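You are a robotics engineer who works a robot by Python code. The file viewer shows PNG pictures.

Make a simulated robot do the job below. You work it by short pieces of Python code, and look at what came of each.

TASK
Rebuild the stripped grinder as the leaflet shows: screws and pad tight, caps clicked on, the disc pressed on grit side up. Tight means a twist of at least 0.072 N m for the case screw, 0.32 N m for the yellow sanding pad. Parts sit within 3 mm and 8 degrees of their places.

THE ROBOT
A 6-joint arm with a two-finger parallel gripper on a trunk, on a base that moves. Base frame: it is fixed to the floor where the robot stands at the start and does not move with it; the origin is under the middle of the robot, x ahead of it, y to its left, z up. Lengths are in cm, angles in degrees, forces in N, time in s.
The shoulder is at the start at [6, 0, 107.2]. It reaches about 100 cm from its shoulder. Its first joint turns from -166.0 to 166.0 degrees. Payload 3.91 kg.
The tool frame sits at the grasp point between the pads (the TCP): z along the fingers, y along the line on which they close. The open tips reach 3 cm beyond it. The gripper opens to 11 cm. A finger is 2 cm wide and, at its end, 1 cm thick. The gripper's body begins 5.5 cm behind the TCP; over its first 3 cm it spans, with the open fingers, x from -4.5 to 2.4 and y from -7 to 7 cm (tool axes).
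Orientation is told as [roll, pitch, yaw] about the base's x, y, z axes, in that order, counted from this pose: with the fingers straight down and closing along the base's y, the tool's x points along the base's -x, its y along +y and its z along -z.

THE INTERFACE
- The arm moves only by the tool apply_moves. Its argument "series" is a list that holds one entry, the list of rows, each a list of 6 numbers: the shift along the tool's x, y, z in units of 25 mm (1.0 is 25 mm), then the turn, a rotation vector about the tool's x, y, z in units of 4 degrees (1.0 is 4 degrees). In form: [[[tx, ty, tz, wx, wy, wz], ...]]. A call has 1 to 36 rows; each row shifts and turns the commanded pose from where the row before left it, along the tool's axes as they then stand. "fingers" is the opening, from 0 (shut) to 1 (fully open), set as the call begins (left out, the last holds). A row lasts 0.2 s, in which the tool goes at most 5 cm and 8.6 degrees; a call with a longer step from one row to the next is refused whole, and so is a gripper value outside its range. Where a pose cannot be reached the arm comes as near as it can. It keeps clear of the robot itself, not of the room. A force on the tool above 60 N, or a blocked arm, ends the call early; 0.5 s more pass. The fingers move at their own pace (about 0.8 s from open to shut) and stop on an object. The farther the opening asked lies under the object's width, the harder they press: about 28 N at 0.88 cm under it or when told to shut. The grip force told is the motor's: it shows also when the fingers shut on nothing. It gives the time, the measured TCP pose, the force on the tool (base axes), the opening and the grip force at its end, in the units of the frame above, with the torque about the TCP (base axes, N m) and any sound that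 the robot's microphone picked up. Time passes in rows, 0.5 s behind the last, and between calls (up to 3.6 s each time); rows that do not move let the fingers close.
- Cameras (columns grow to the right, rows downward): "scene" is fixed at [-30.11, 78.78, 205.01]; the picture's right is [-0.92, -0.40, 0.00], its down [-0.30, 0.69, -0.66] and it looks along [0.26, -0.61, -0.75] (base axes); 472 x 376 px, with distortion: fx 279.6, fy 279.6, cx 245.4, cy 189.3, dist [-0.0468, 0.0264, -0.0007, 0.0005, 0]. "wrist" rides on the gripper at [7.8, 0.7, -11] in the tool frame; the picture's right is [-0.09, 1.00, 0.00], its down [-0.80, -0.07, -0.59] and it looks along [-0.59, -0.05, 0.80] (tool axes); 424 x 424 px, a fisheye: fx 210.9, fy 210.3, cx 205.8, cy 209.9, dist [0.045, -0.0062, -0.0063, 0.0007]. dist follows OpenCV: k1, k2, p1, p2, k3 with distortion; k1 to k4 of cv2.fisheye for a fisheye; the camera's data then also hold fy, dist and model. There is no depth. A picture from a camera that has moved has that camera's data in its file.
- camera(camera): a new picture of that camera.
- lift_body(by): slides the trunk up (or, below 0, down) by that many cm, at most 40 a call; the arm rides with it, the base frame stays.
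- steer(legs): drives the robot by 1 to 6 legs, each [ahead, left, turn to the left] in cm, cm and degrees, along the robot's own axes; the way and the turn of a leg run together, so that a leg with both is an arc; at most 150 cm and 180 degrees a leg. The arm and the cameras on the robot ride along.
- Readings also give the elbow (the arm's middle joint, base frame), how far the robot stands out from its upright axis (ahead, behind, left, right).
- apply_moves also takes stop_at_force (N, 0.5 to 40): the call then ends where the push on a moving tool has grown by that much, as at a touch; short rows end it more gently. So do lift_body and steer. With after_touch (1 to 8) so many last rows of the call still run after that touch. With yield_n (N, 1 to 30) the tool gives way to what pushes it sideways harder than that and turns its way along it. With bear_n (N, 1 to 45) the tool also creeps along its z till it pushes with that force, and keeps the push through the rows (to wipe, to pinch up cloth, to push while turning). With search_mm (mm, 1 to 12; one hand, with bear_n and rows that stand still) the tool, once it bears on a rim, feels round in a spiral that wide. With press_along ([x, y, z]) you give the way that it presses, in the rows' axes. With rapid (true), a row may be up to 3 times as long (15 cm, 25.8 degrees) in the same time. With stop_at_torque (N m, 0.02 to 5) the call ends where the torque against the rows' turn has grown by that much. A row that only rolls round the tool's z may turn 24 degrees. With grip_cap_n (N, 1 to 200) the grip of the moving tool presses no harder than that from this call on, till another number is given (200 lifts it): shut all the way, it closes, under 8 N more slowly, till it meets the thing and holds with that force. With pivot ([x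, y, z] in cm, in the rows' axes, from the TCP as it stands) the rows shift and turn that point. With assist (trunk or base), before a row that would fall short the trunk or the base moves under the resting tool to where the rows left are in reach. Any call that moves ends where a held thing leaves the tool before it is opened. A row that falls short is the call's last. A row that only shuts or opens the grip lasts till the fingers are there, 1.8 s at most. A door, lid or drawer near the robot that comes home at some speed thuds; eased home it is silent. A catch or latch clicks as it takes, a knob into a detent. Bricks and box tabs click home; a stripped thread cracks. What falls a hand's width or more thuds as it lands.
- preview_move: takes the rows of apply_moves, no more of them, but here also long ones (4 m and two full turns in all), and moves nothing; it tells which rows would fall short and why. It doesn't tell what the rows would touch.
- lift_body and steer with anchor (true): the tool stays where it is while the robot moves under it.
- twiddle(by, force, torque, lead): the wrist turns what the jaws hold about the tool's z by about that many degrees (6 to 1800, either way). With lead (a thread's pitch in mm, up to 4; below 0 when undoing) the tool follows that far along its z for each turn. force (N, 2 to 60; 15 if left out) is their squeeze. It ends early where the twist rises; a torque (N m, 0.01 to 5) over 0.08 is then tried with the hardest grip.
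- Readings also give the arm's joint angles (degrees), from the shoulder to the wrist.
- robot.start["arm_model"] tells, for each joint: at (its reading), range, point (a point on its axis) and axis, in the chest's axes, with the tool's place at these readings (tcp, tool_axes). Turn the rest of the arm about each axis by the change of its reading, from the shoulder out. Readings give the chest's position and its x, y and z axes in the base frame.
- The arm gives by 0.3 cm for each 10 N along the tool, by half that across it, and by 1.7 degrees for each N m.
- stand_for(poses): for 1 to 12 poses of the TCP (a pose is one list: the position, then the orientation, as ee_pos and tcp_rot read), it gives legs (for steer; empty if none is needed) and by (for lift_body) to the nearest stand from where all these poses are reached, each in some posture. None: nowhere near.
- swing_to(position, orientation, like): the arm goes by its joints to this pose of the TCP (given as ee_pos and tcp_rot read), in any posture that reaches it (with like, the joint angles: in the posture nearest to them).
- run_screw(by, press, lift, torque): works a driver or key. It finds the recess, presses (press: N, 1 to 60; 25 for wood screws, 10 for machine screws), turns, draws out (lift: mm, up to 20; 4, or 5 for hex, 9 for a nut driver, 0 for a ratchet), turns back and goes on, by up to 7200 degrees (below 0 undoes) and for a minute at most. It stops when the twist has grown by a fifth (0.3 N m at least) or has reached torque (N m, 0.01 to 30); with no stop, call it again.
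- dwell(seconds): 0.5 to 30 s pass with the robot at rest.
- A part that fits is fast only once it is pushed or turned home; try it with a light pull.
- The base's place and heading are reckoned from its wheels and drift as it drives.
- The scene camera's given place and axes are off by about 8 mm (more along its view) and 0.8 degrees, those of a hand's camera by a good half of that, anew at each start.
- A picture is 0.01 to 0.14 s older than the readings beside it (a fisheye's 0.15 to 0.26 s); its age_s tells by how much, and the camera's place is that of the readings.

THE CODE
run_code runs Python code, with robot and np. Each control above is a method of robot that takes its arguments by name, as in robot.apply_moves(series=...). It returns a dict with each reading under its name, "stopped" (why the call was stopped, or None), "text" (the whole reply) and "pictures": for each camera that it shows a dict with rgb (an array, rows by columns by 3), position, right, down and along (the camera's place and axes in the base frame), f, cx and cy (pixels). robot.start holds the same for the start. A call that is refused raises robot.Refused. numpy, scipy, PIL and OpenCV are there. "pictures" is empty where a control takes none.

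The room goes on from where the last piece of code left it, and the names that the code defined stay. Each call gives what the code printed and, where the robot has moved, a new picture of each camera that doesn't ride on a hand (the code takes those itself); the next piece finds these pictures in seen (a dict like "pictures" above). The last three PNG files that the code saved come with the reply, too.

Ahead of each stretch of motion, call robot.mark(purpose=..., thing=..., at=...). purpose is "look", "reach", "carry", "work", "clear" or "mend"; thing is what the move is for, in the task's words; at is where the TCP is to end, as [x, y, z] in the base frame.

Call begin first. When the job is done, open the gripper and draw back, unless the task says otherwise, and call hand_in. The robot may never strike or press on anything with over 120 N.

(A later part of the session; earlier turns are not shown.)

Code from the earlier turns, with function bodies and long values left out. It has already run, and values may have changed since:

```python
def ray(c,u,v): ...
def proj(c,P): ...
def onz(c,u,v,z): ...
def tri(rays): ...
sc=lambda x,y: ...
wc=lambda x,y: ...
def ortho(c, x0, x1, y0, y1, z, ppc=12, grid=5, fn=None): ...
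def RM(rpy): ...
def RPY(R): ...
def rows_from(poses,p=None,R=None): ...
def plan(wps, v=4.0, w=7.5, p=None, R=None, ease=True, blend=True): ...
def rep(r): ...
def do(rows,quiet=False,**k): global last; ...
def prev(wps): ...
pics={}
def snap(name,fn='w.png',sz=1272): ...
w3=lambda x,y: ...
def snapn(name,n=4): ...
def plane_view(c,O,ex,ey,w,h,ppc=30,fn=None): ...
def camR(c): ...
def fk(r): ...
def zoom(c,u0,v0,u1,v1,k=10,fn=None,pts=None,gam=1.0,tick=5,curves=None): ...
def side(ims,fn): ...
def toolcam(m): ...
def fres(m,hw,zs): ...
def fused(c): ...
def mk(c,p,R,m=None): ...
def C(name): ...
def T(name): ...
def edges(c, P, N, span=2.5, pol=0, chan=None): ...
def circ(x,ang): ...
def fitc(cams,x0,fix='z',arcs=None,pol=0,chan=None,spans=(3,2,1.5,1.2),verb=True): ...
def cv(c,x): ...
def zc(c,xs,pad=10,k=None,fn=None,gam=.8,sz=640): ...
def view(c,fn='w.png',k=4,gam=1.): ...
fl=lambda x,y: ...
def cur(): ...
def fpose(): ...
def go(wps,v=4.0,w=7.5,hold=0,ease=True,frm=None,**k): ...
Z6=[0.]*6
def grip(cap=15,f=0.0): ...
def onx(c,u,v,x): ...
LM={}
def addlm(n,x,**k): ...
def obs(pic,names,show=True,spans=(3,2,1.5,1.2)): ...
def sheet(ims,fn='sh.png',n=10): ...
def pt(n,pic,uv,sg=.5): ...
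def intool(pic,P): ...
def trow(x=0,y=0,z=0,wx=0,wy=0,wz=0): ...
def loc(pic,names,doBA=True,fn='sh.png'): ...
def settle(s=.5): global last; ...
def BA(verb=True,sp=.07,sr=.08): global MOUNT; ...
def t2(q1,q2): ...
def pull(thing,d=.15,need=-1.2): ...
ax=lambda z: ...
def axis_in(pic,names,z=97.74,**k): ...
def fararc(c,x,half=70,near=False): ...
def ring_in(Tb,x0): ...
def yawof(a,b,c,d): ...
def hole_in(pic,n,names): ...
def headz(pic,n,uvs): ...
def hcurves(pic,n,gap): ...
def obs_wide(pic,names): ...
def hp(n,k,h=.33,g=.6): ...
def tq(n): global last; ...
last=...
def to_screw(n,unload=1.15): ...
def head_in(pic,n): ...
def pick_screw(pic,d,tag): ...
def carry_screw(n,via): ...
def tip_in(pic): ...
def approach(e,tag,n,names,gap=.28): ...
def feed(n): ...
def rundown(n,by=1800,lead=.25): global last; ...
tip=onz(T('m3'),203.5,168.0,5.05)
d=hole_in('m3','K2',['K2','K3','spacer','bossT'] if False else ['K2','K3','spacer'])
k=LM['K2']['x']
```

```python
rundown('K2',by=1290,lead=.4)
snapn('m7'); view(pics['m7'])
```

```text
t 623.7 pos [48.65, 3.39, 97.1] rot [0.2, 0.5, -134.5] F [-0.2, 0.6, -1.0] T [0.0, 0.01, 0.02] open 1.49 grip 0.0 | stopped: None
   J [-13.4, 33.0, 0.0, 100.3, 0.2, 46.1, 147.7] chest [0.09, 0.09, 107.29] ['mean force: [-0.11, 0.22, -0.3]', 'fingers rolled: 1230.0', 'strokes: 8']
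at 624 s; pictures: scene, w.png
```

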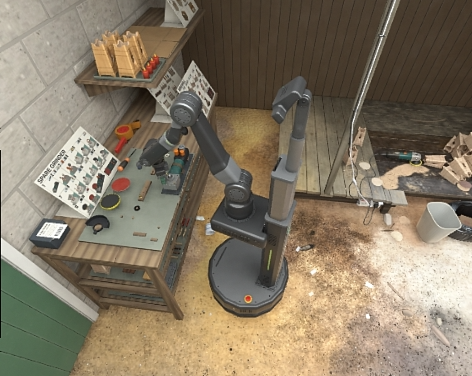

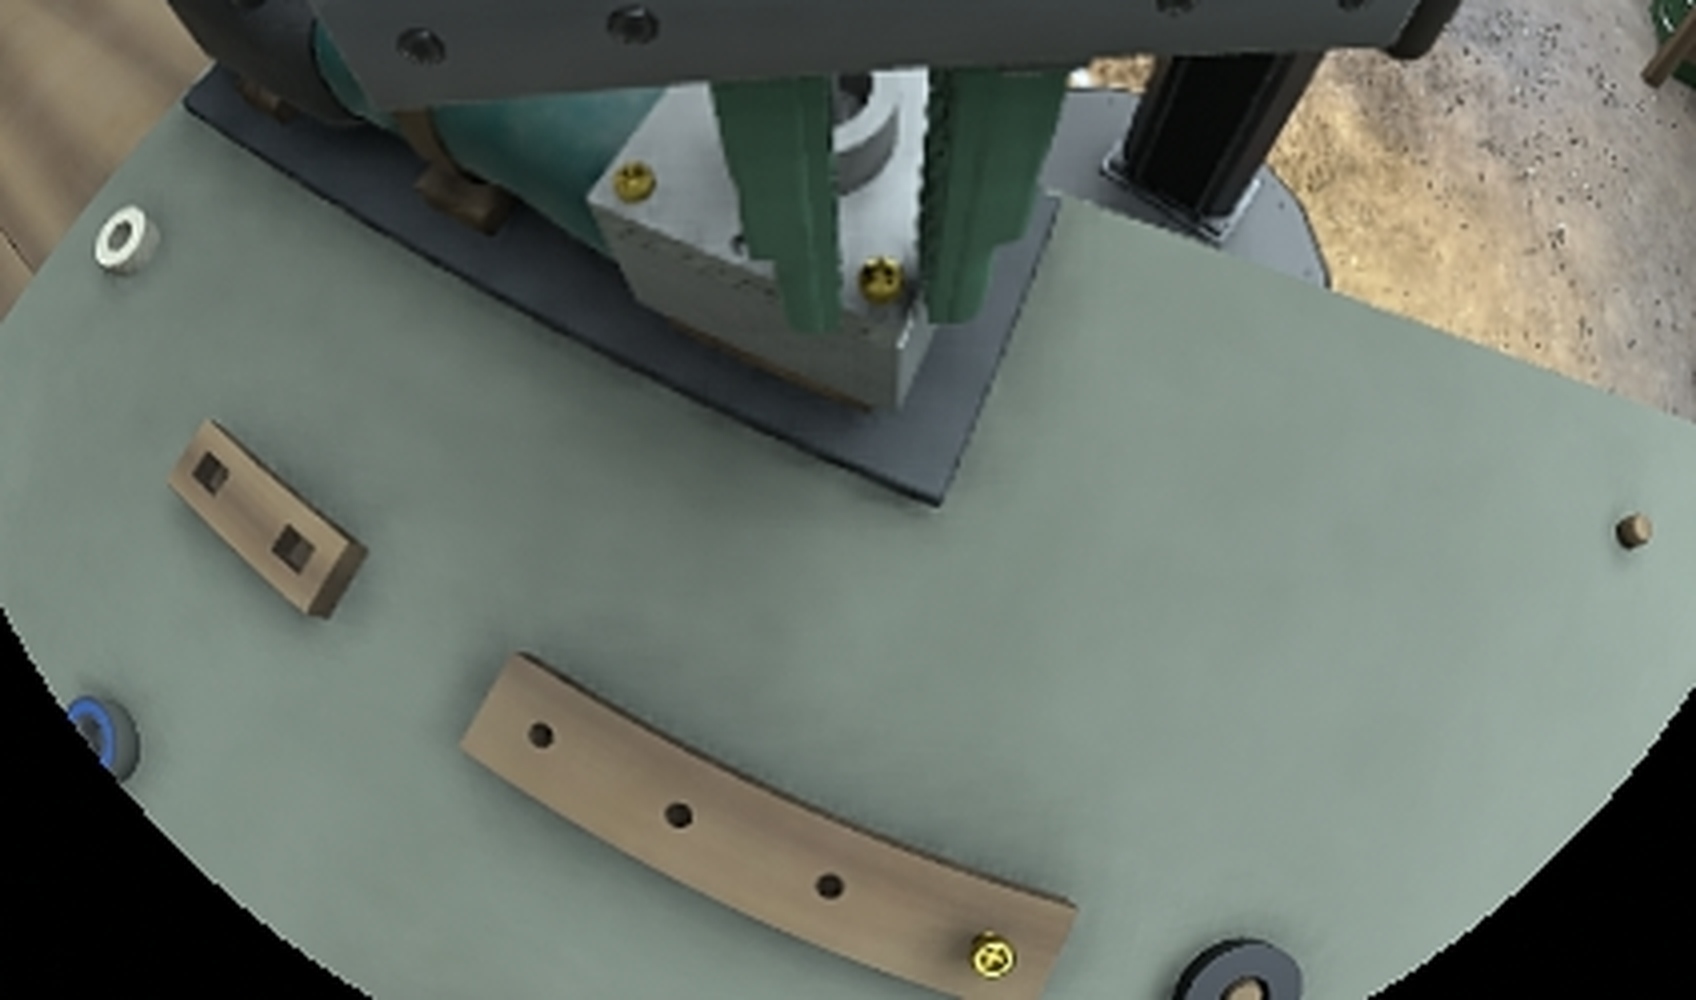

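```python
ims=[zoom(pics['m7'],188,165,220,195,14,gam=.8,curves=hcurves('m7','K2',0)),zoom(pics['m7'],188,165,220,195,14,gam=.8),zoom(pics['k7'],188,165,220,195,14,gam=.8),zoom(pics['k8'],188,165,220,195,14,gam=.8)]
side(ims,'z.png'); print(C('m7')['pose'][0],C('k7')['pose'][0],C('k8')['pose'][0])
```

```text
[48.69  3.44 97.08] [43.27  1.91 97.  ] [43.22  1.91 97.17]
at 624 s; pictures: z.png
```

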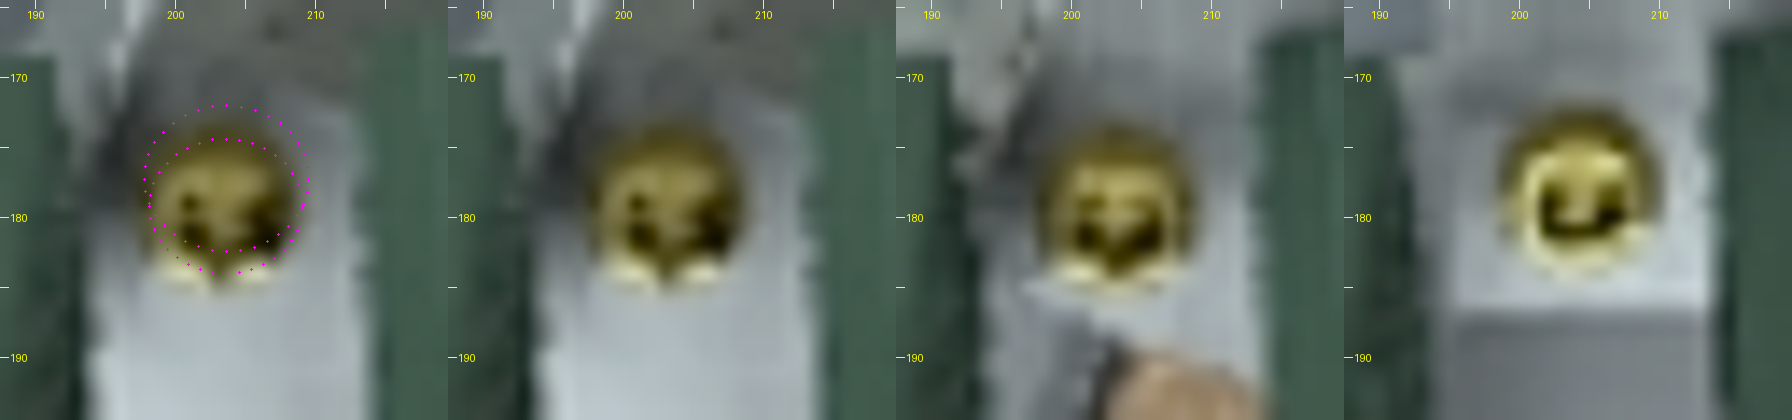

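```python
def top_on(n,tag,names,back):
    k=LM[n]['x']; robot.mark(purpose='work',thing='case screw',at=[k[0],k[1],97.3])
    do([trow(0,0,-.5),trow(0,0,-.45)],quiet=True)
    m=int(np.ceil(back/23))
    do([trow(wz=-back/m)]*m+[Z6,Z6],fingers=0.,grip_cap_n=20)
    snapn(tag); loc(tag,names); d=intool(tag,[k[0],k[1],94.1]); print(d)
    return d
d=top_on('K2','m8',['K3','spacer'],151+20)
r=do([trow(d[0]*.8,d[1]*.8,.3),trow(0,0,.3)]+[Z6]*10,bear_n=39)
```

```text
t 626.5 pos [48.61, 3.53, 98.14] rot [-0.2, -0.4, 36.9] F [-0.3, -0.5, -0.2] T [0.0, -0.01, -0.02] open 0.02 grip 21.7 | stopped: None
   J [-13.5, 31.9, 0.0, 99.9, -0.1, 47.7, -23.5] chest [0.09, 0.09, 107.29] ['mean force: [-0.1, 0.06, 0.16]', "joints allow a turn about the tool's z of: [190.0, -150.0]"]
mount [-0.07  0.2  -0.35  0.12 -0.33  0.12] rms 0.51
m8 pose [48.6   3.51 98.09] [-0.21 -0.34 36.48] {'K3': 0.2, 'spacer': 0.8}
[-0.04 -0.12  3.99]
t 629.2 pos [48.81, 3.46, 97.48] rot [-0.5, -0.8, 36.8] F [-1.5, -0.1, 39.8] T [-0.01, 0.09, 0.0] open 0.02 grip 22.0 | stopped: None
   J [-13.4, 32.9, 0.0, 100.0, -0.2, 46.2, -23.3] chest [-0.15, 0.07, 107.23] ['mean force: [-2.02, -0.07, 37.91]', "joints allow a turn about the tool's z of: [190.0, -150.0]"]
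at 629 s; pictures: scene, sh.png
```

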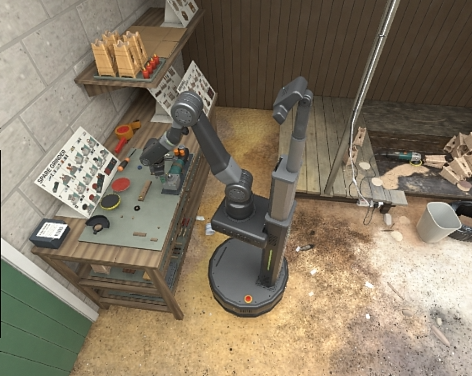

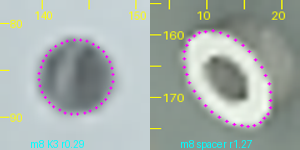

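```python
r=do([trow(wz=a) for a in (1,1.5)+(2,)*4+(3,)*4+(4,)*26],bear_n=39,stop_at_torque=0.11)
```

```text
t 636.8 pos [48.79, 3.45, 97.45] rot [0.9, 0.0, -89.3] F [-3.0, -1.5, 38.9] T [0.01, 0.09, 0.0] open 0.02 grip 21.9 | stopped: None
   J [-13.5, 33.0, 0.0, 100.0, -0.4, 46.3, 103.0] chest [-0.17, 0.06, 107.23] ["joints allow a turn about the tool's z of: [70.0, -270.0]"]
at 637 s; pictures: scene
```

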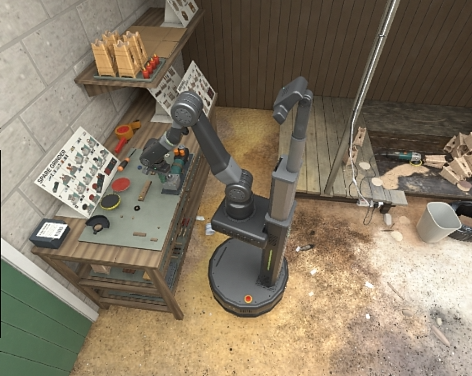

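```python
def stroke(n,deg,step=12,stop=.11):
    k=LM[n]['x']; robot.mark(purpose='work',thing='case screw',at=[k[0],k[1],97.35])
    m=int(np.ceil(deg/step))
    return do([trow(wz=deg/m)]*m,bear_n=39,stop_at_torque=stop)
def reset(n,back,tag,unload=1.15):
    do([trow(0,0,-(unload+.4)/2)]*2,quiet=True)
    m=int(np.ceil(back/23.5))
    do([trow(wz=-back/m)]*m+[Z6,Z6],quiet=True)
    snapn(tag); k=LM[n]['x']; d=intool(tag,[k[0],k[1],94.1]); print('head in tool',d, last['joint angles'])
    return do([trow(d[0]*.6,d[1]*.6,.25)]+[Z6]*9,bear_n=39)
r=stroke('K2',62,step=9)
if not r['stopped']:
    r=reset('K2',325,'m9')
    r=stroke('K2',322,step=10)
```

```text
t 638.6 pos [48.77, 3.47, 97.43] rot [0.5, 0.9, -151.5] F [-4.0, 0.2, 39.2] T [-0.02, 0.1, -0.02] open 0.02 grip 21.5 | stopped: None
   J [-13.5, 32.9, 0.0, 100.2, -0.3, 46.0, 165.2] chest [-0.17, 0.06, 107.23] ["joints allow a turn about the tool's z of: [0.0, -330.0]"]
head in tool [0.07 0.11 3.34] [-13.5, 32.6, 0.0, 100.1, -0.1, 46.8, -160.1]
t 644.9 pos [48.69, 3.47, 97.5] rot [-0.3, 0.9, 173.6] F [-3.8, 2.5, 38.8] T [0.09, 0.07, 0.0] open 0.02 grip 21.9 | stopped: None
   J [-13.3, 32.9, 0.0, 100.0, 0.0, 46.3, -160.3] chest [-0.25, 0.08, 107.11] ['mean force: [-2.83, 2.58, 37.48]', "joints allow a turn about the tool's z of: [330.0, -10.0]"]
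t 652.0 pos [48.65, 3.46, 97.35] rot [0.5, 0.9, -148.6] F [-2.8, 1.7, 40.8] T [0.08, 0.09, 0.01] open 0.02 grip 21.4 | stopped: None
   J [-13.3, 33.0, 0.0, 100.0, 0.0, 46.2, 161.9] chest [-0.26, 0.08, 107.12] ["joints allow a turn about the tool's z of: [10.0, -330.0]"]
at 652 s; pictures: scene
```

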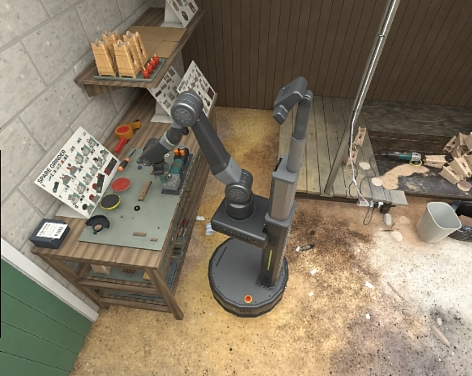

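```python
def reset(n,back,tag,unload=1.45):
    do([trow(0,0,-(unload+.45)/2)]*2,quiet=True)
    m=int(np.ceil(back/23.5))
    do([trow(wz=-back/m)]*m+[Z6,Z6],quiet=True)
    snapn(tag); k=LM[n]['x']; d=intool(tag,[k[0],k[1],94.1]); print('head in tool',d, last['joint angles'],last['ee_pos'],last['mean force'])
    return do([trow(d[0]*.6,d[1]*.6,.3),trow(0,0,.2)]+[Z6]*8,bear_n=39)
r=reset('K2',322,'m10')
r=stroke('K2',322,step=9)
```

```text
head in tool [-0.05 -0.1   3.56] [-13.4, 32.3, 0.0, 100.2, -0.4, 46.8, -159.5] [48.68, 3.33, 97.7] [-0.1, -0.38, -0.16]
t 658.2 pos [48.7, 3.41, 97.33] rot [-0.2, 0.8, 173.1] F [-1.8, -3.2, 38.0] T [0.0, 0.05, 0.0] open 0.02 grip 22.3 | stopped: None
   J [-13.2, 33.0, 0.0, 100.0, -0.1, 46.2, -159.8] chest [-0.11, -0.1, 107.15] ['mean force: [-0.96, -2.76, 38.27]', "joints allow a turn about the tool's z of: [330.0, -10.0]"]
t 660.4 pos [48.9, 3.38, 97.42] rot [-1.1, 0.2, 110.5] F [-0.7, 0.2, 4.5] T [0.0, -0.02, 0.04] open 0.02 grip 21.9 | stopped: stopped in row 8: the torque grew by the amount asked; the commanded pose is now the measured one
   J [-13.3, 32.7, 0.0, 100.1, -0.1, 46.2, -97.2] chest [0.06, 0.03, 107.08] ["joints allow a turn about the tool's z of: [270.0, -70.0]", 'stopped in row 8: the torque grew by the amount asked; the commanded pose is now the measured one']
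at 660 s; pictures: scene
```

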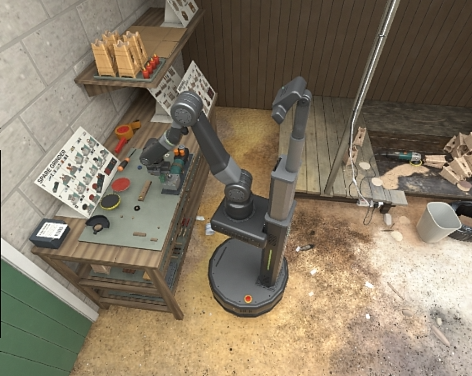

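```python
q=LM['s4']['x']; p,R=fpose()
robot.mark(purpose='reach',thing='case screw',at=[q[0],q[1],93.6])
go([((p[0],p[1],99.3),(0,0,103)),((54,9.5,99.8),(0,0,55)),((q[0]-.4,q[1]-.2,95.8),(0,0,20)),((q[0],q[1],93.7),(0,0,16.4))],v=3.5,hold=2,fingers=.18)
snapn('n1'); view(pics['n1']); d=head_in('n1','s4')
```

```text
t 663.8 pos [57.38, 14.01, 93.21] rot [0.1, 0.1, 16.2] F [0.1, -0.1, -1.0] T [0.01, 0.0, -0.01] open 2.01 grip 0.1 | stopped: None
   J [-22.2, 46.5, 0.0, 82.2, 0.2, 51.3, 5.9] chest [0.16, 0.19, 107.17] ['mean force: [-0.05, 0.08, 0.13]', "joints allow a turn about the tool's z of: [160.0, -170.0]"]
circle [-0.184, -0.014, 3.85, 0.44] med res px 0.08
predicted [-0.16 -0.    3.77] seen [-0.18 -0.01  3.85  0.44]
at 664 s; pictures: scene, w.png, z.png
```

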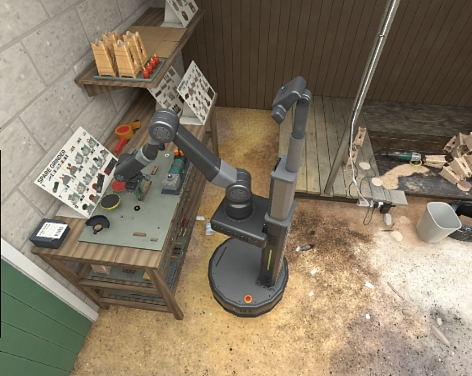

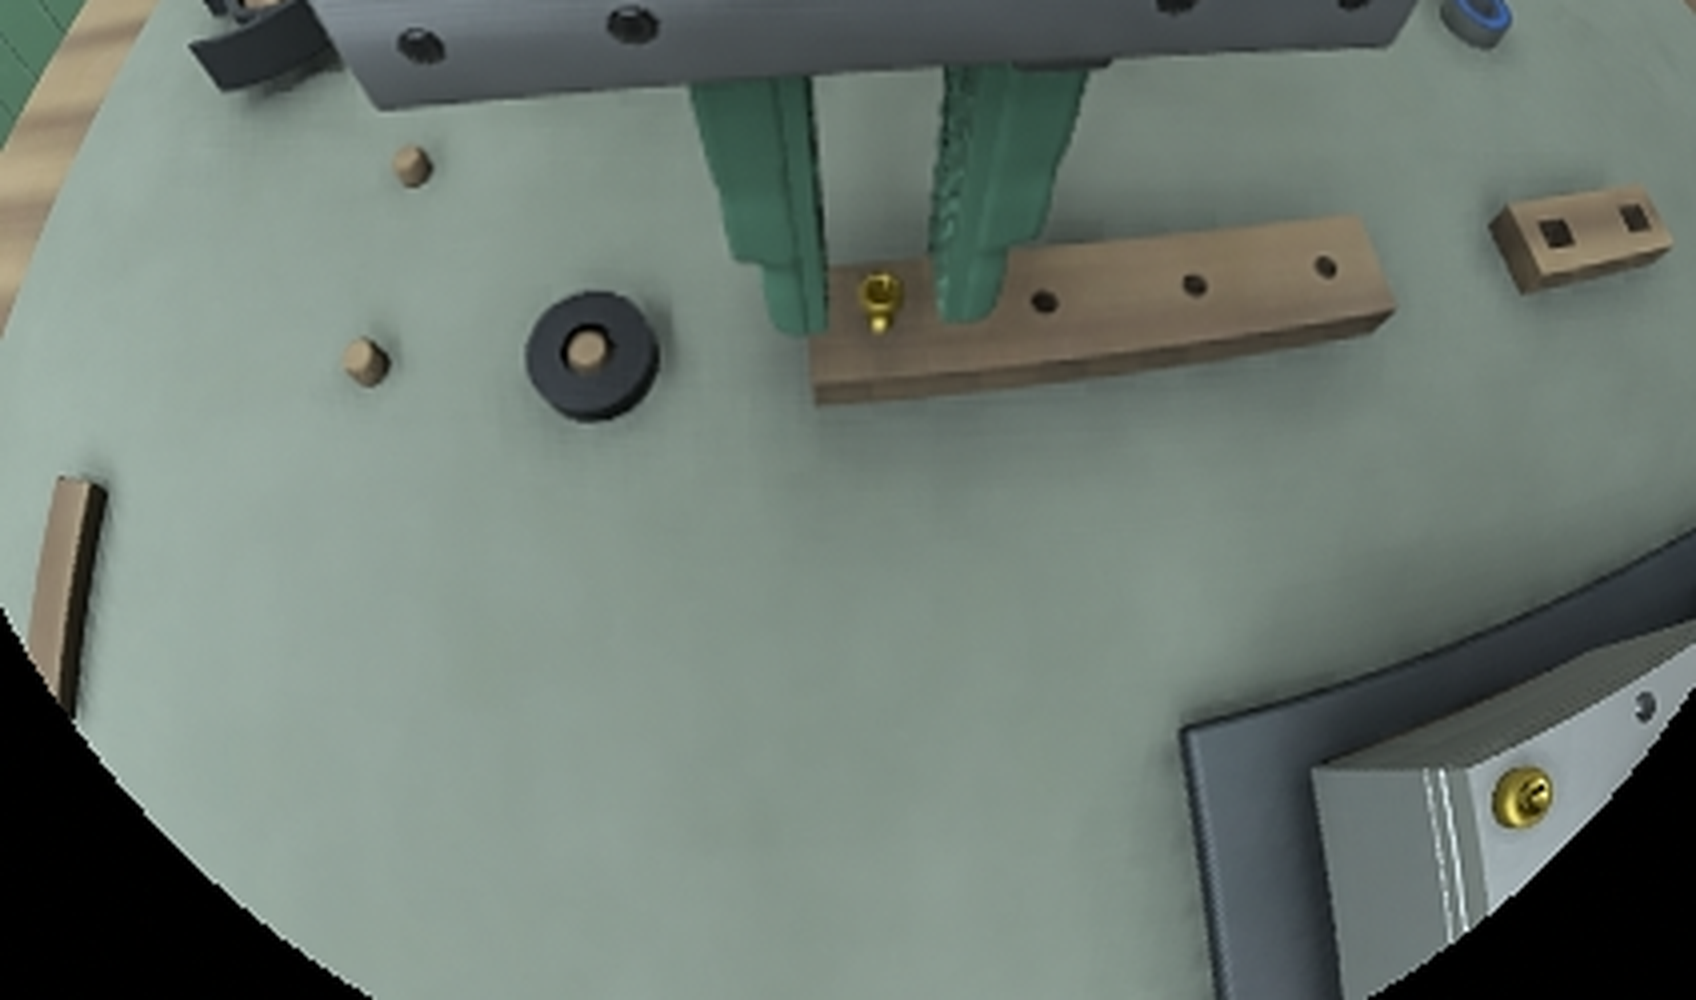

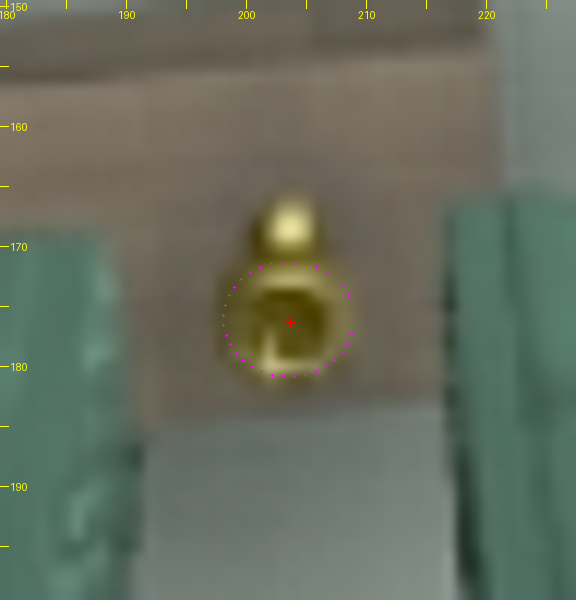

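```python
ok=pick_screw('n1',d,'x')
if ok:
    carry_screw('K3',[(56,11.8,100.2),(51.5,5.7,103.7),(46.6,-1.2,104.0),(44.9,-3.6,102.8)])
    snapn('n2'); view(pics['n2']); zoom(pics['n2'],185,150,225,192,18,'z.png',gam=.8)
```

```text
t 666.6 pos [57.55, 14.12, 92.38] rot [0.0, 0.0, 16.3] F [-1.0, -1.1, 2.0] T [-0.02, 0.06, 0.0] open 0.83 grip 16.2 | stopped: None
   J [-22.3, 47.8, 0.0, 82.0, 0.1, 50.2, 6.0] chest [0.14, 0.19, 107.17] ['mean force: [-0.1, -0.09, 0.16]', "joints allow a turn about the tool's z of: [160.0, -170.0]"]
t 669.5 pos [44.64, -3.91, 99.54] rot [0.1, -0.1, 16.3] F [0.1, -0.2, 0.3] T [0.0, 0.01, 0.04] open 0.85 grip 16.4 | stopped: None
   J [-3.9, 26.8, 0.0, 105.1, 0.1, 48.1, -12.4] chest [0.02, 0.01, 107.22] ['mean force: [0.09, -0.13, -0.36]', "joints allow a turn about the tool's z of: [180.0, -160.0]"]
at 670 s; pictures: scene, w.png, z.png
```

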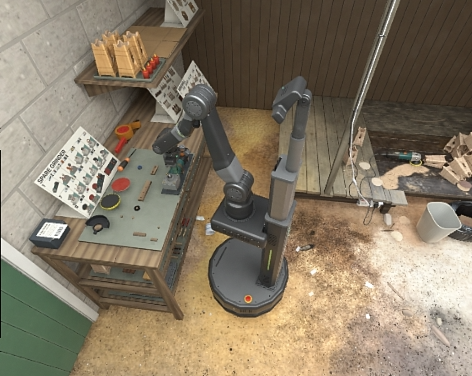

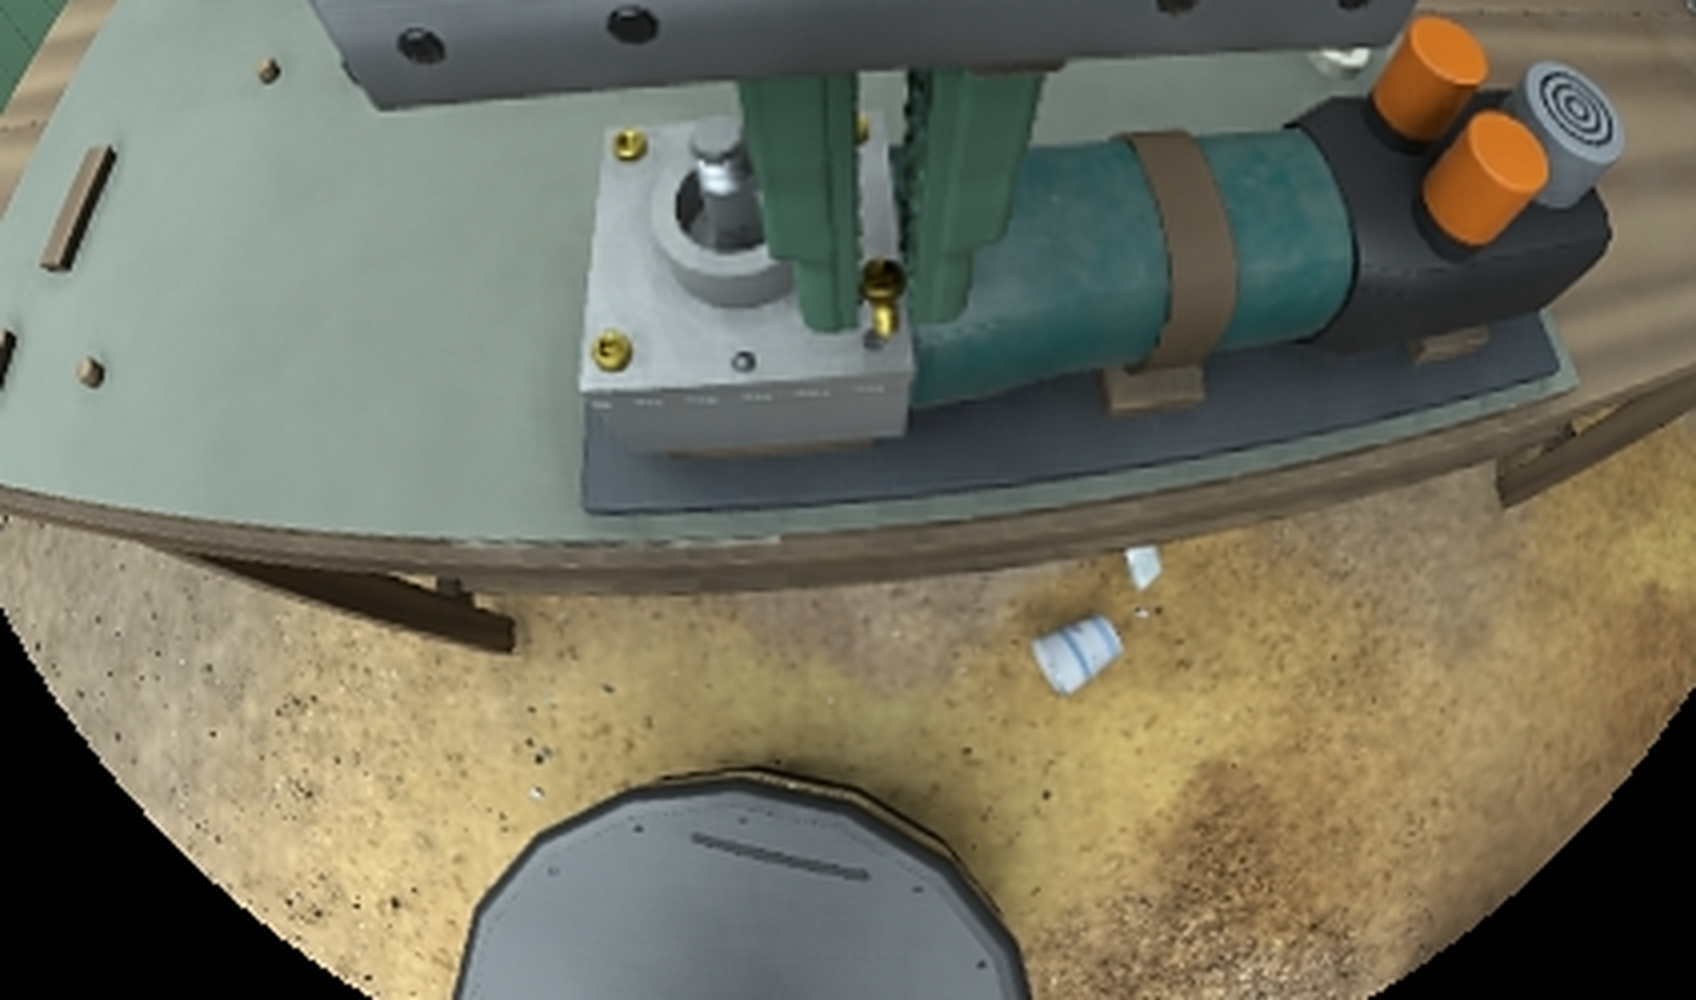

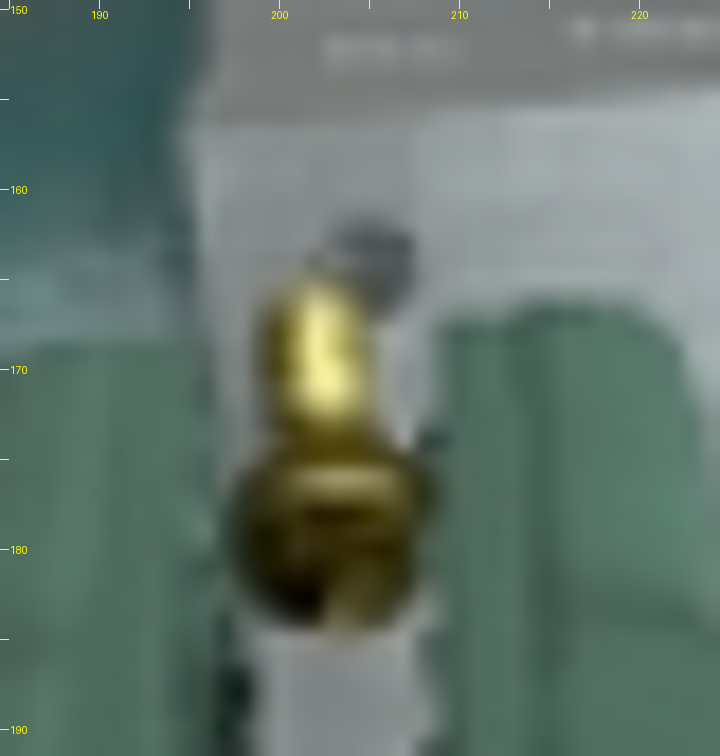

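```python
tip=onz(T('n2'),202.1,167.1,5.22); hd=onz(T('n2'),202.8,179.6,2.95); print('tip',tip,'head',hd)
loc('n2',['capN','capF']); k=LM['K3']['x']; d0=intool('n2',k); d=onz(T('n2'),204.6,164.4,d0[2]); print(d0,d,d-tip)
zoom(pics['n2'],185,150,225,192,18,'z.png',gam=.8,curves=[cv(T('n2'),[*d,.28]),cv(T('n2'),[*tip,.235]),cv(T('n2'),[*hd,.44])])
```

```text
tip [-0.   -0.14  5.22] head [-0.01 -0.05  2.95]
mount [-0.07  0.2  -0.35  0.12 -0.33  0.12] rms 0.52
n2 pose [44.79 -3.82 99.5 ] [ 0.11 -0.04 16.23] {'capN': 0.0, 'capF': 0.1}
[-0.04  0.06  5.75] [-0.    0.07  5.75] [-0.    0.21  0.53]
at 670 s; pictures: sh.png, z.png
```

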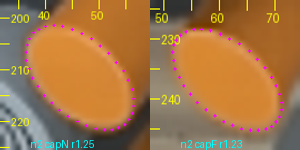

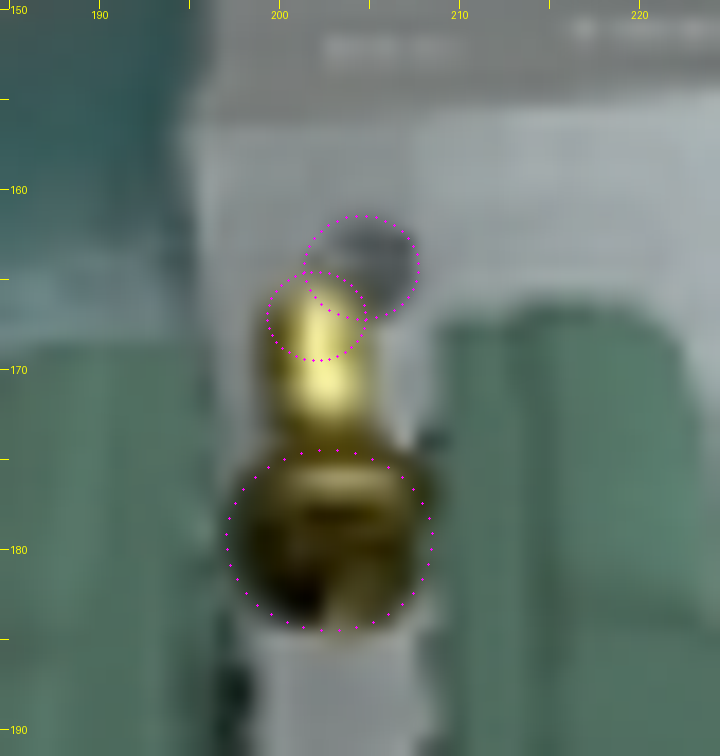

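```python
e=approach(np.array([-.02,.19,.53]),'n3','K3',['capN','capF'],gap=.22)
```

```text
mount [-0.07  0.2  -0.35  0.12 -0.32  0.12] rms 0.51
n3 pose [44.81 -3.66 99.31] [ 0.13  0.04 16.24] {'capN': 0.1, 'capF': 0.0}
K3 in tool [ 0.01 -0.09  5.55]
left [0.01 0.05 0.33]
at 670 s; pictures: scene, sh.png, z.png
```

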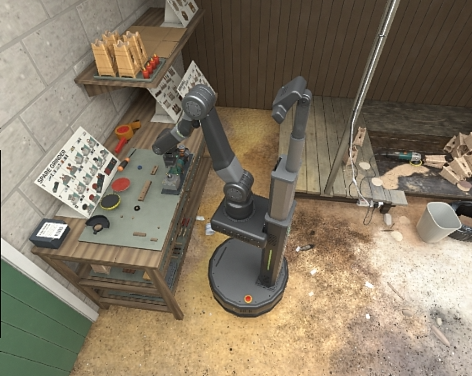

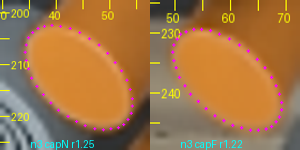

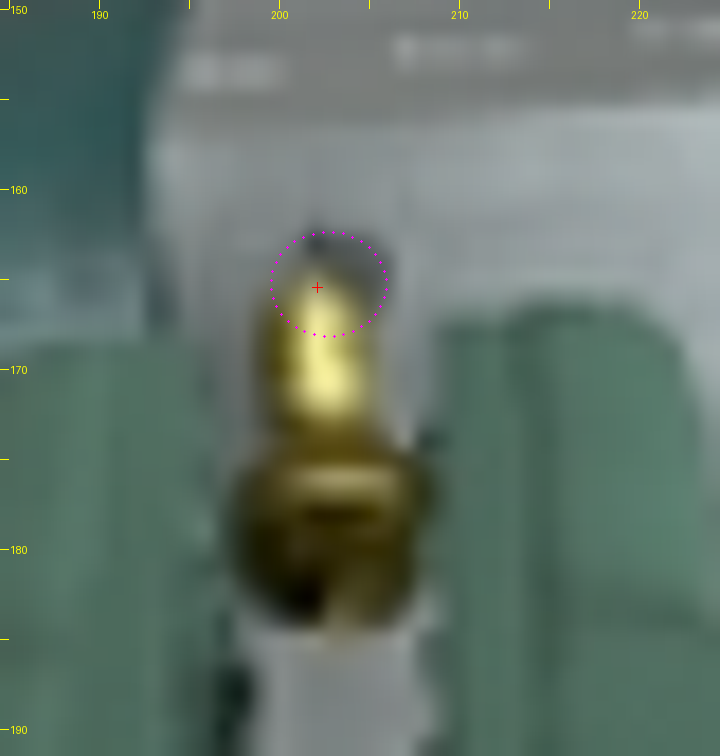

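```python
robot.mark(purpose='carry',thing='case screw',at=[k[0],k[1],97.3])
r=do([trow(0,.06,.1)]+[trow(0,0,.15)]*2+[trow(0,0,.25)]*3+[trow(0,-.02,.2)]*3+[trow(0,0,.1)]*7,stop_at_force=2.5)
snapn('n4'); loc('n4',['capN','capF']); print(intool('n4',k))
zoom(pics['n4'],185,150,225,192,18,'z.png',gam=.8,curves=[cv(C('n4'),k)])
```

```text
t 673.6 pos [44.85, -3.61, 97.04] rot [0.1, -0.1, 16.3] F [0.2, 2.5, -1.9] T [0.06, -0.01, -0.02] open 0.85 grip 16.4 | stopped: stopped in row 14: the force on the tool changed by as much as was asked; the commanded pose now lies on the row's line, as far along as the tool got
   J [-4.1, 29.7, 0.0, 106.2, 0.2, 44.1, -12.3] chest [0.04, 0.03, 107.21] ["joints allow a turn about the tool's z of: [180.0, -160.0]", "stopped in row 14: the force on the tool changed by as much as was asked; the commanded pose now lies on the row's line, as far along as the tool got"]
mount [-0.07  0.2  -0.35  0.12 -0.33  0.12] rms 0.51
n4 pose [44.89 -3.69 97.06] [ 0.1  -0.03 16.23] {'capN': 0.1, 'capF': 0.1}
[ 0.09 -0.03  3.31]
at 674 s; pictures: scene, sh.png, z.png
```

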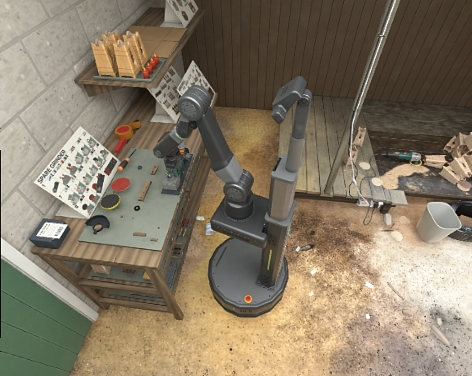

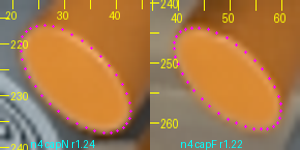

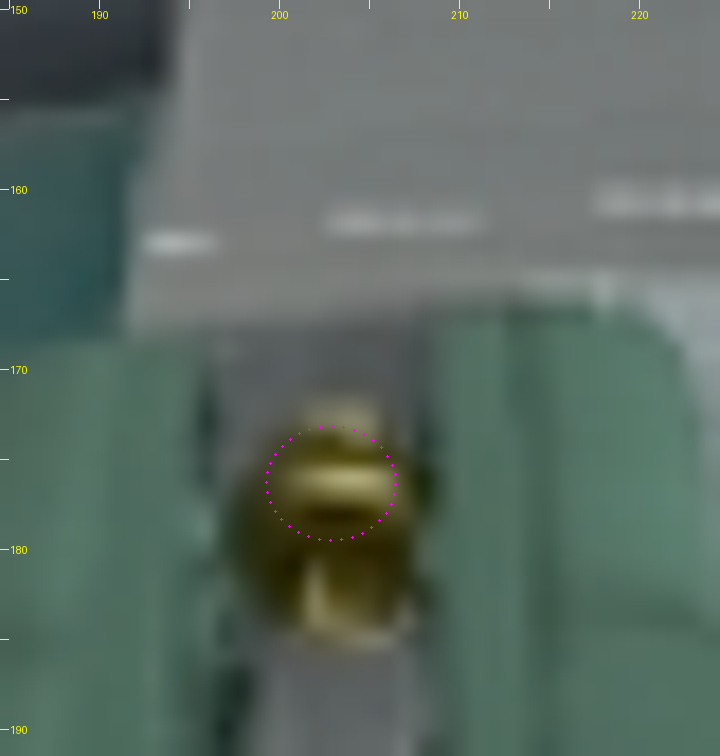

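```python
rundown('K3',by=1290,lead=.05)
snapn('n5'); view(pics['n5']); zoom(pics['n5'],188,165,220,195,14,'z.png',gam=.8,curves=hcurves('n5','K3',0))
```

```text
t 734.4 pos [44.83, -3.64, 97.19] rot [0.0, -0.3, -144.7] F [0.4, -0.6, -0.3] T [0.01, 0.01, 0.0] open 3.51 grip 0.0 | stopped: None
   J [-4.3, 29.7, 0.0, 106.2, -0.3, 44.3, 149.3] chest [0.03, 0.01, 107.22] ['mean force: [-0.2, -0.02, -0.24]', 'fingers rolled: 813.0', 'strokes: 7']
at 734 s; pictures: scene, w.png, z.png
```

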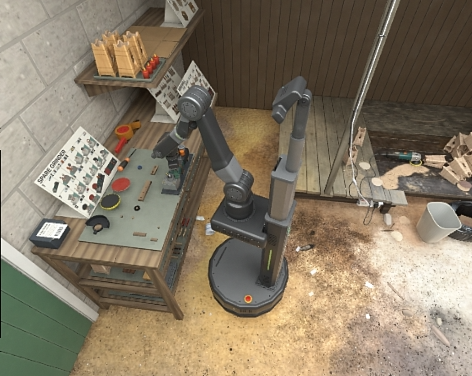

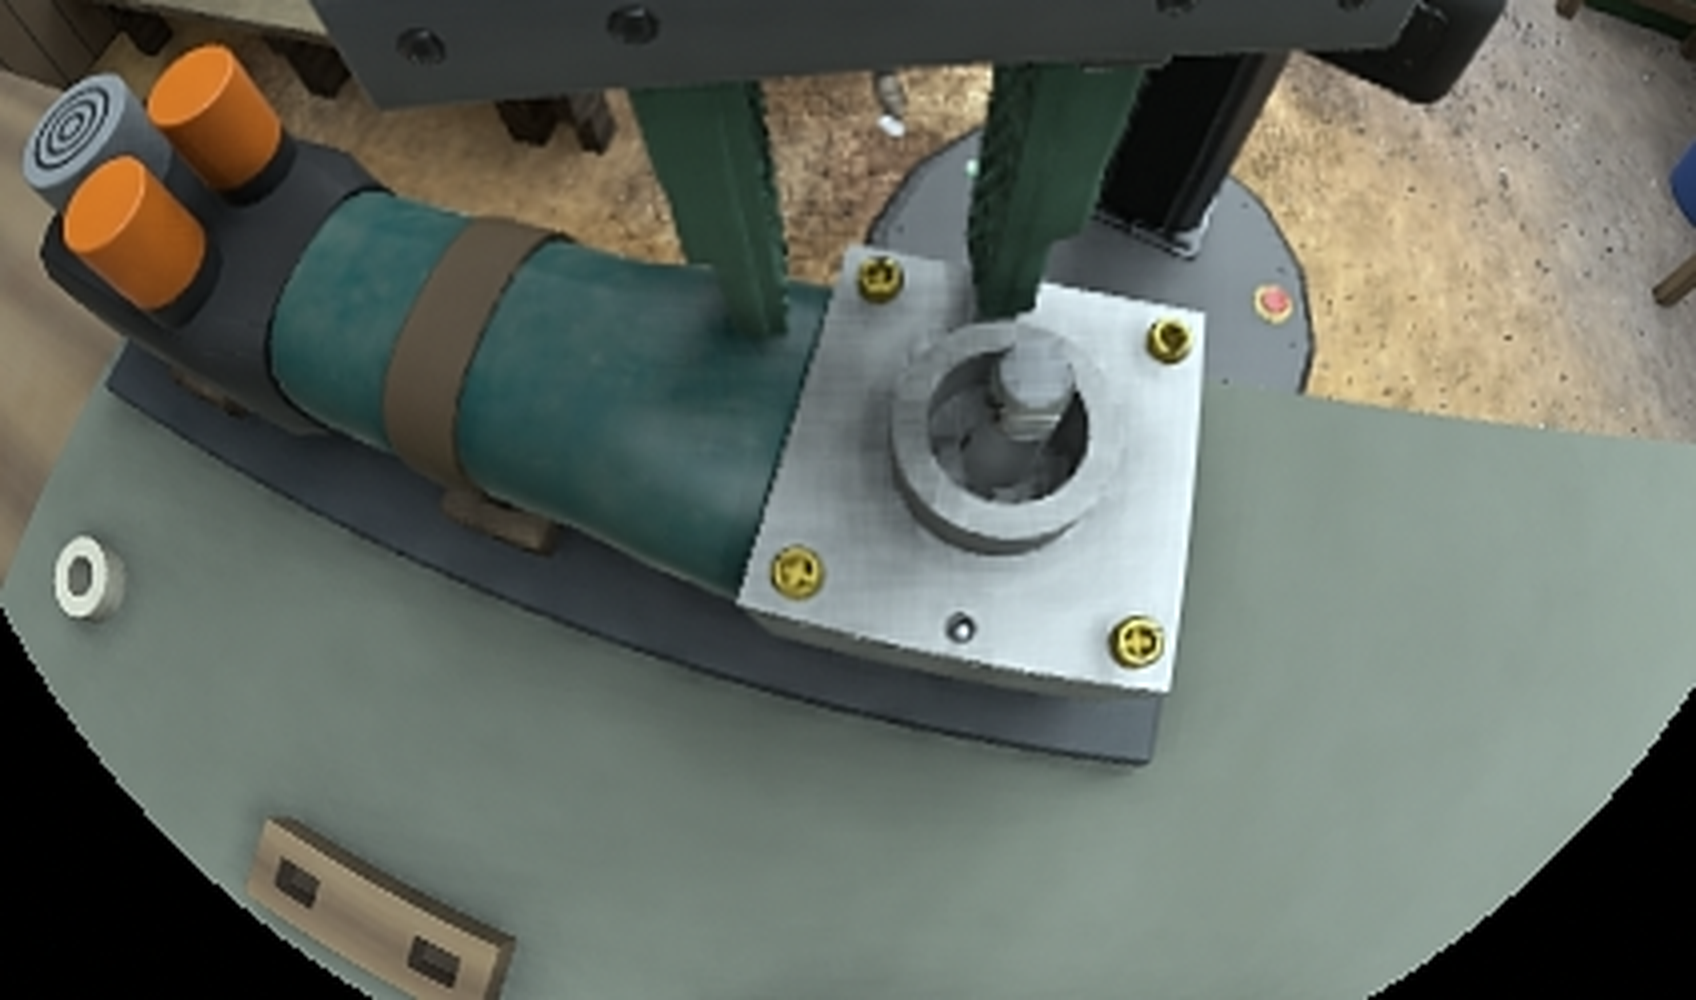

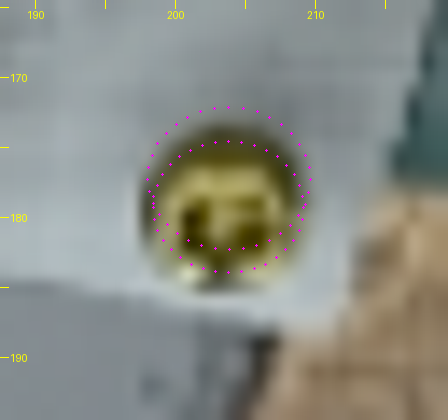

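```python
print(last['text'])
loc('n5',['capN','capF','spacer','spt']); print(intool('n5',LM['K3']['x']), intool('n5',LM['bossT']['x']))
zoom(pics['n5'],188,165,220,195,14,'z.png',gam=.8,curves=hcurves('n5','K3',0))
```

```text
t: 734.4
ee_pos: [44.83, -3.64, 97.19]
tcp_rot: [0.0, -0.3, -144.7]
wrist_force: [0.4, -0.6, -0.3]
mean force: [-0.2, -0.02, -0.24]
ft_torque: [0.01, 0.01, 0.0]
opening: 3.51
grasp_force: 0.0
joint angles: [-4.3, 29.7, 0.0, 106.2, -0.3, 44.3, 149.3]
elbow: [22.96, 1.58, 147.29]
trunk travel left (down, up): [-48.7, 5.3]
robot x, y, heading: [0.15, 0.38, 0.1]
stands out: [54.2, 28.0, 28.0, 28.0]
chest position: [0.03, 0.01, 107.22]
chest axes: [[1.0, 0.0, -0.0008], [0.0, 1.0, 0.0], [0.0008, 0.0, 1.0]]
fingers rolled: 813.0
strokes: 7
mount [-0.09  0.21 -0.35  0.16 -0.29  0.12] rms 0.51
n5 pose [44.86 -3.63 97.17] [   0.04   -0.35 -144.68] {'capN': 0.3, 'capF': 0.2, 'spacer': 0.1, 'spt': 0.1}
[-0.08  0.07  3.42] [ 3.62 -1.75  1.87]
at 734 s; pictures: sh.png, z.png
```

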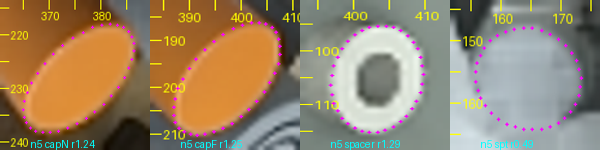

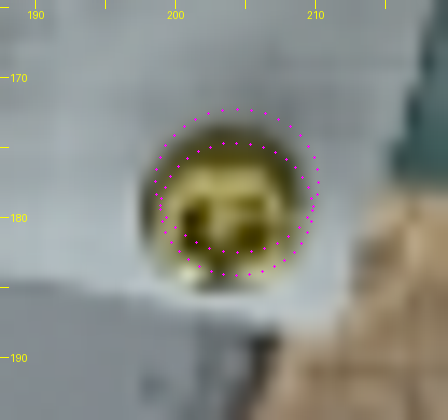

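```python
k=LM['K3']['x']; robot.mark(purpose='work',thing='case screw',at=[k[0],k[1],97.4])
do([trow(0,0,-.5),trow(0,0,-.5),Z6],fingers=.16,quiet=True)
do([trow(wz=-310/14)]*14+[Z6,Z6],fingers=0.,grip_cap_n=20)
snapn('n6'); d=intool('n6',[k[0],k[1],94.3]); print(d)
r=do([trow(d[0]*.6,d[1]*.6,.3),trow(0,0,.3)]+[Z6]*9,bear_n=39)
r=stroke('K3',324,step=12)
```

```text
t 738.9 pos [44.84, -3.71, 98.21] rot [0.4, 0.1, 165.9] F [0.2, -0.5, -0.3] T [0.04, -0.02, 0.0] open 0.0 grip 17.3 | stopped: None
   J [-4.5, 28.3, 0.0, 106.1, -0.5, 45.6, -160.9] chest [0.03, 0.01, 107.22] ['mean force: [0.06, 0.27, -0.05]', "joints allow a turn about the tool's z of: [330.0, -10.0]"]
[-0.02  0.13  3.89]
t 741.3 pos [44.71, -3.8, 97.59] rot [0.2, 0.4, 165.7] F [-1.2, 0.2, 37.5] T [0.04, 0.08, 0.0] open 0.0 grip 17.3 | stopped: None
   J [-4.3, 29.4, 0.0, 106.3, -0.5, 44.0, -161.0] chest [-0.21, 0.06, 107.25] ['mean force: [-1.52, 0.92, 37.8]', "joints allow a turn about the tool's z of: [330.0, -10.0]"]
t 747.1 pos [44.83, -3.76, 97.35] rot [0.5, 0.4, -158.3] F [-1.4, 1.1, 39.4] T [0.04, 0.07, -0.01] open 0.0 grip 17.5 | stopped: None
   J [-4.2, 29.5, 0.0, 106.3, -0.3, 43.9, 162.6] chest [-0.21, 0.06, 107.26] ["joints allow a turn about the tool's z of: [10.0, -330.0]"]
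at 747 s; pictures: scene
```

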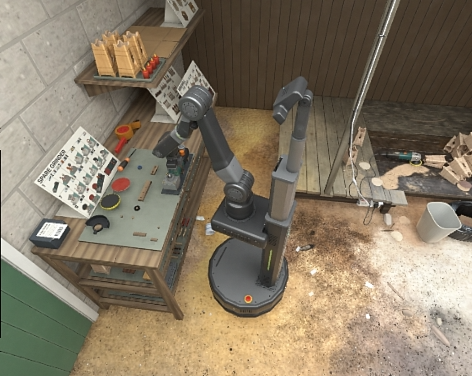

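```python
for i in range(3):
    r=reset('K3',324,'n%d'%(7+i))
    r=stroke('K3',324,step=12 if i==0 else 10)
    if r['stopped']: break
```

```text
head in tool [0.07 0.05 3.64] [-4.3, 28.8, 0.0, 106.2, -0.2, 45.0, -161.3] [44.74, -3.68, 97.74] [-0.38, 0.16, -0.18]
t 753.5 pos [44.76, -3.83, 97.45] rot [0.1, 0.5, 165.6] F [-0.9, 1.3, 37.5] T [0.02, 0.03, 0.01] open 0.0 grip 17.0 | stopped: None
   J [-4.2, 29.4, 0.0, 106.3, -0.2, 43.9, -161.3] chest [-0.15, 0.06, 107.12] ['mean force: [-1.29, 1.08, 38.39]', "joints allow a turn about the tool's z of: [330.0, -10.0]"]
t 759.3 pos [44.88, -3.7, 97.28] rot [0.4, 0.2, -158.1] F [-1.9, 0.9, 38.9] T [0.01, 0.04, 0.03] open 0.0 grip 17.1 | stopped: None
   J [-4.3, 29.6, 0.0, 106.2, -0.5, 44.0, 162.7] chest [-0.17, 0.06, 107.12] ["joints allow a turn about the tool's z of: [10.0, -330.0]"]
head in tool [-0.02  0.02  3.65] [-4.2, 28.8, 0.0, 106.2, -0.2, 45.0, -161.0] [44.76, -3.69, 97.77] [0.09, -0.31, 0.03]
t 766.0 pos [44.68, -3.74, 97.35] rot [0.0, 0.6, 165.4] F [-0.8, -2.5, 40.7] T [-0.06, 0.03, -0.04] open 0.0 grip 17.2 | stopped: None
   J [-4.1, 29.5, 0.0, 106.4, -0.3, 43.7, -161.1] chest [-0.05, 0.04, 107.24] ['mean force: [-1.2, 0.08, 38.21]', "joints allow a turn about the tool's z of: [330.0, -10.0]"]
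t 767.0 pos [44.91, -3.88, 97.41] rot [0.1, 0.3, 157.0] F [0.8, 1.5, 5.7] T [0.01, 0.02, -0.01] open 0.0 grip 17.5 | stopped: stopped in row 3: the torque grew by the amount asked; the commanded pose is now the measured one
   J [-4.1, 29.3, 0.0, 106.2, -0.3, 44.1, -152.7] chest [0.09, 0.04, 107.18] ["joints allow a turn about the tool's z of: [320.0, -20.0]", 'stopped in row 3: the torque grew by the amount asked; the commanded pose is now the measured one']
at 767 s; pictures: scene
```

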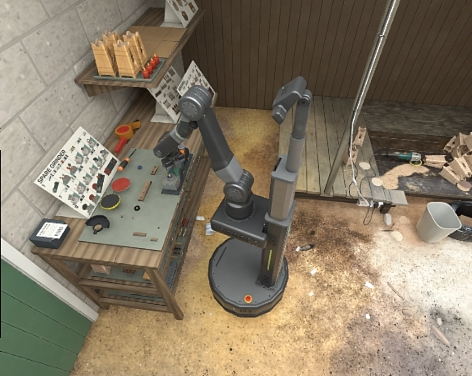

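```python
snapn('n10'); d=intool('n10',[k[0],k[1],94.1]); print(d)
r=do([trow(d[0]*.5,d[1]*.5,.1)]+[Z6]*8,bear_n=39)
r=do([trow(wz=a) for a in (1,1.5)+(2,)*6+(4,)*20],bear_n=39,stop_at_torque=0.11)
```

```text
[-0.17  0.04  3.24]
t 768.9 pos [44.88, -3.86, 97.4] rot [-0.2, 0.9, 157.1] F [0.8, -1.1, 39.6] T [0.04, 0.06, 0.02] open 0.0 grip 17.1 | stopped: None
   J [-4.1, 29.5, 0.0, 106.3, -0.4, 43.3, -152.6] chest [-0.08, -0.05, 107.19] ['mean force: [1.84, -0.26, 37.19]', "joints allow a turn about the tool's z of: [320.0, -20.0]"]
t 769.9 pos [45.07, -3.87, 97.35] rot [-0.3, 0.6, 156.0] F [0.1, 0.8, 4.9] T [0.01, 0.01, 0.02] open 0.0 grip 17.3 | stopped: stopped in row 3: the torque grew by the amount asked; the commanded pose is now the measured one
   J [-4.0, 29.3, 0.0, 106.1, -0.1, 43.8, -152.1] chest [0.11, 0.01, 107.17] ["joints allow a turn about the tool's z of: [320.0, -20.0]", 'stopped in row 3: the torque grew by the amount asked; the commanded pose is now the measured one']
at 770 s; pictures: scene
```

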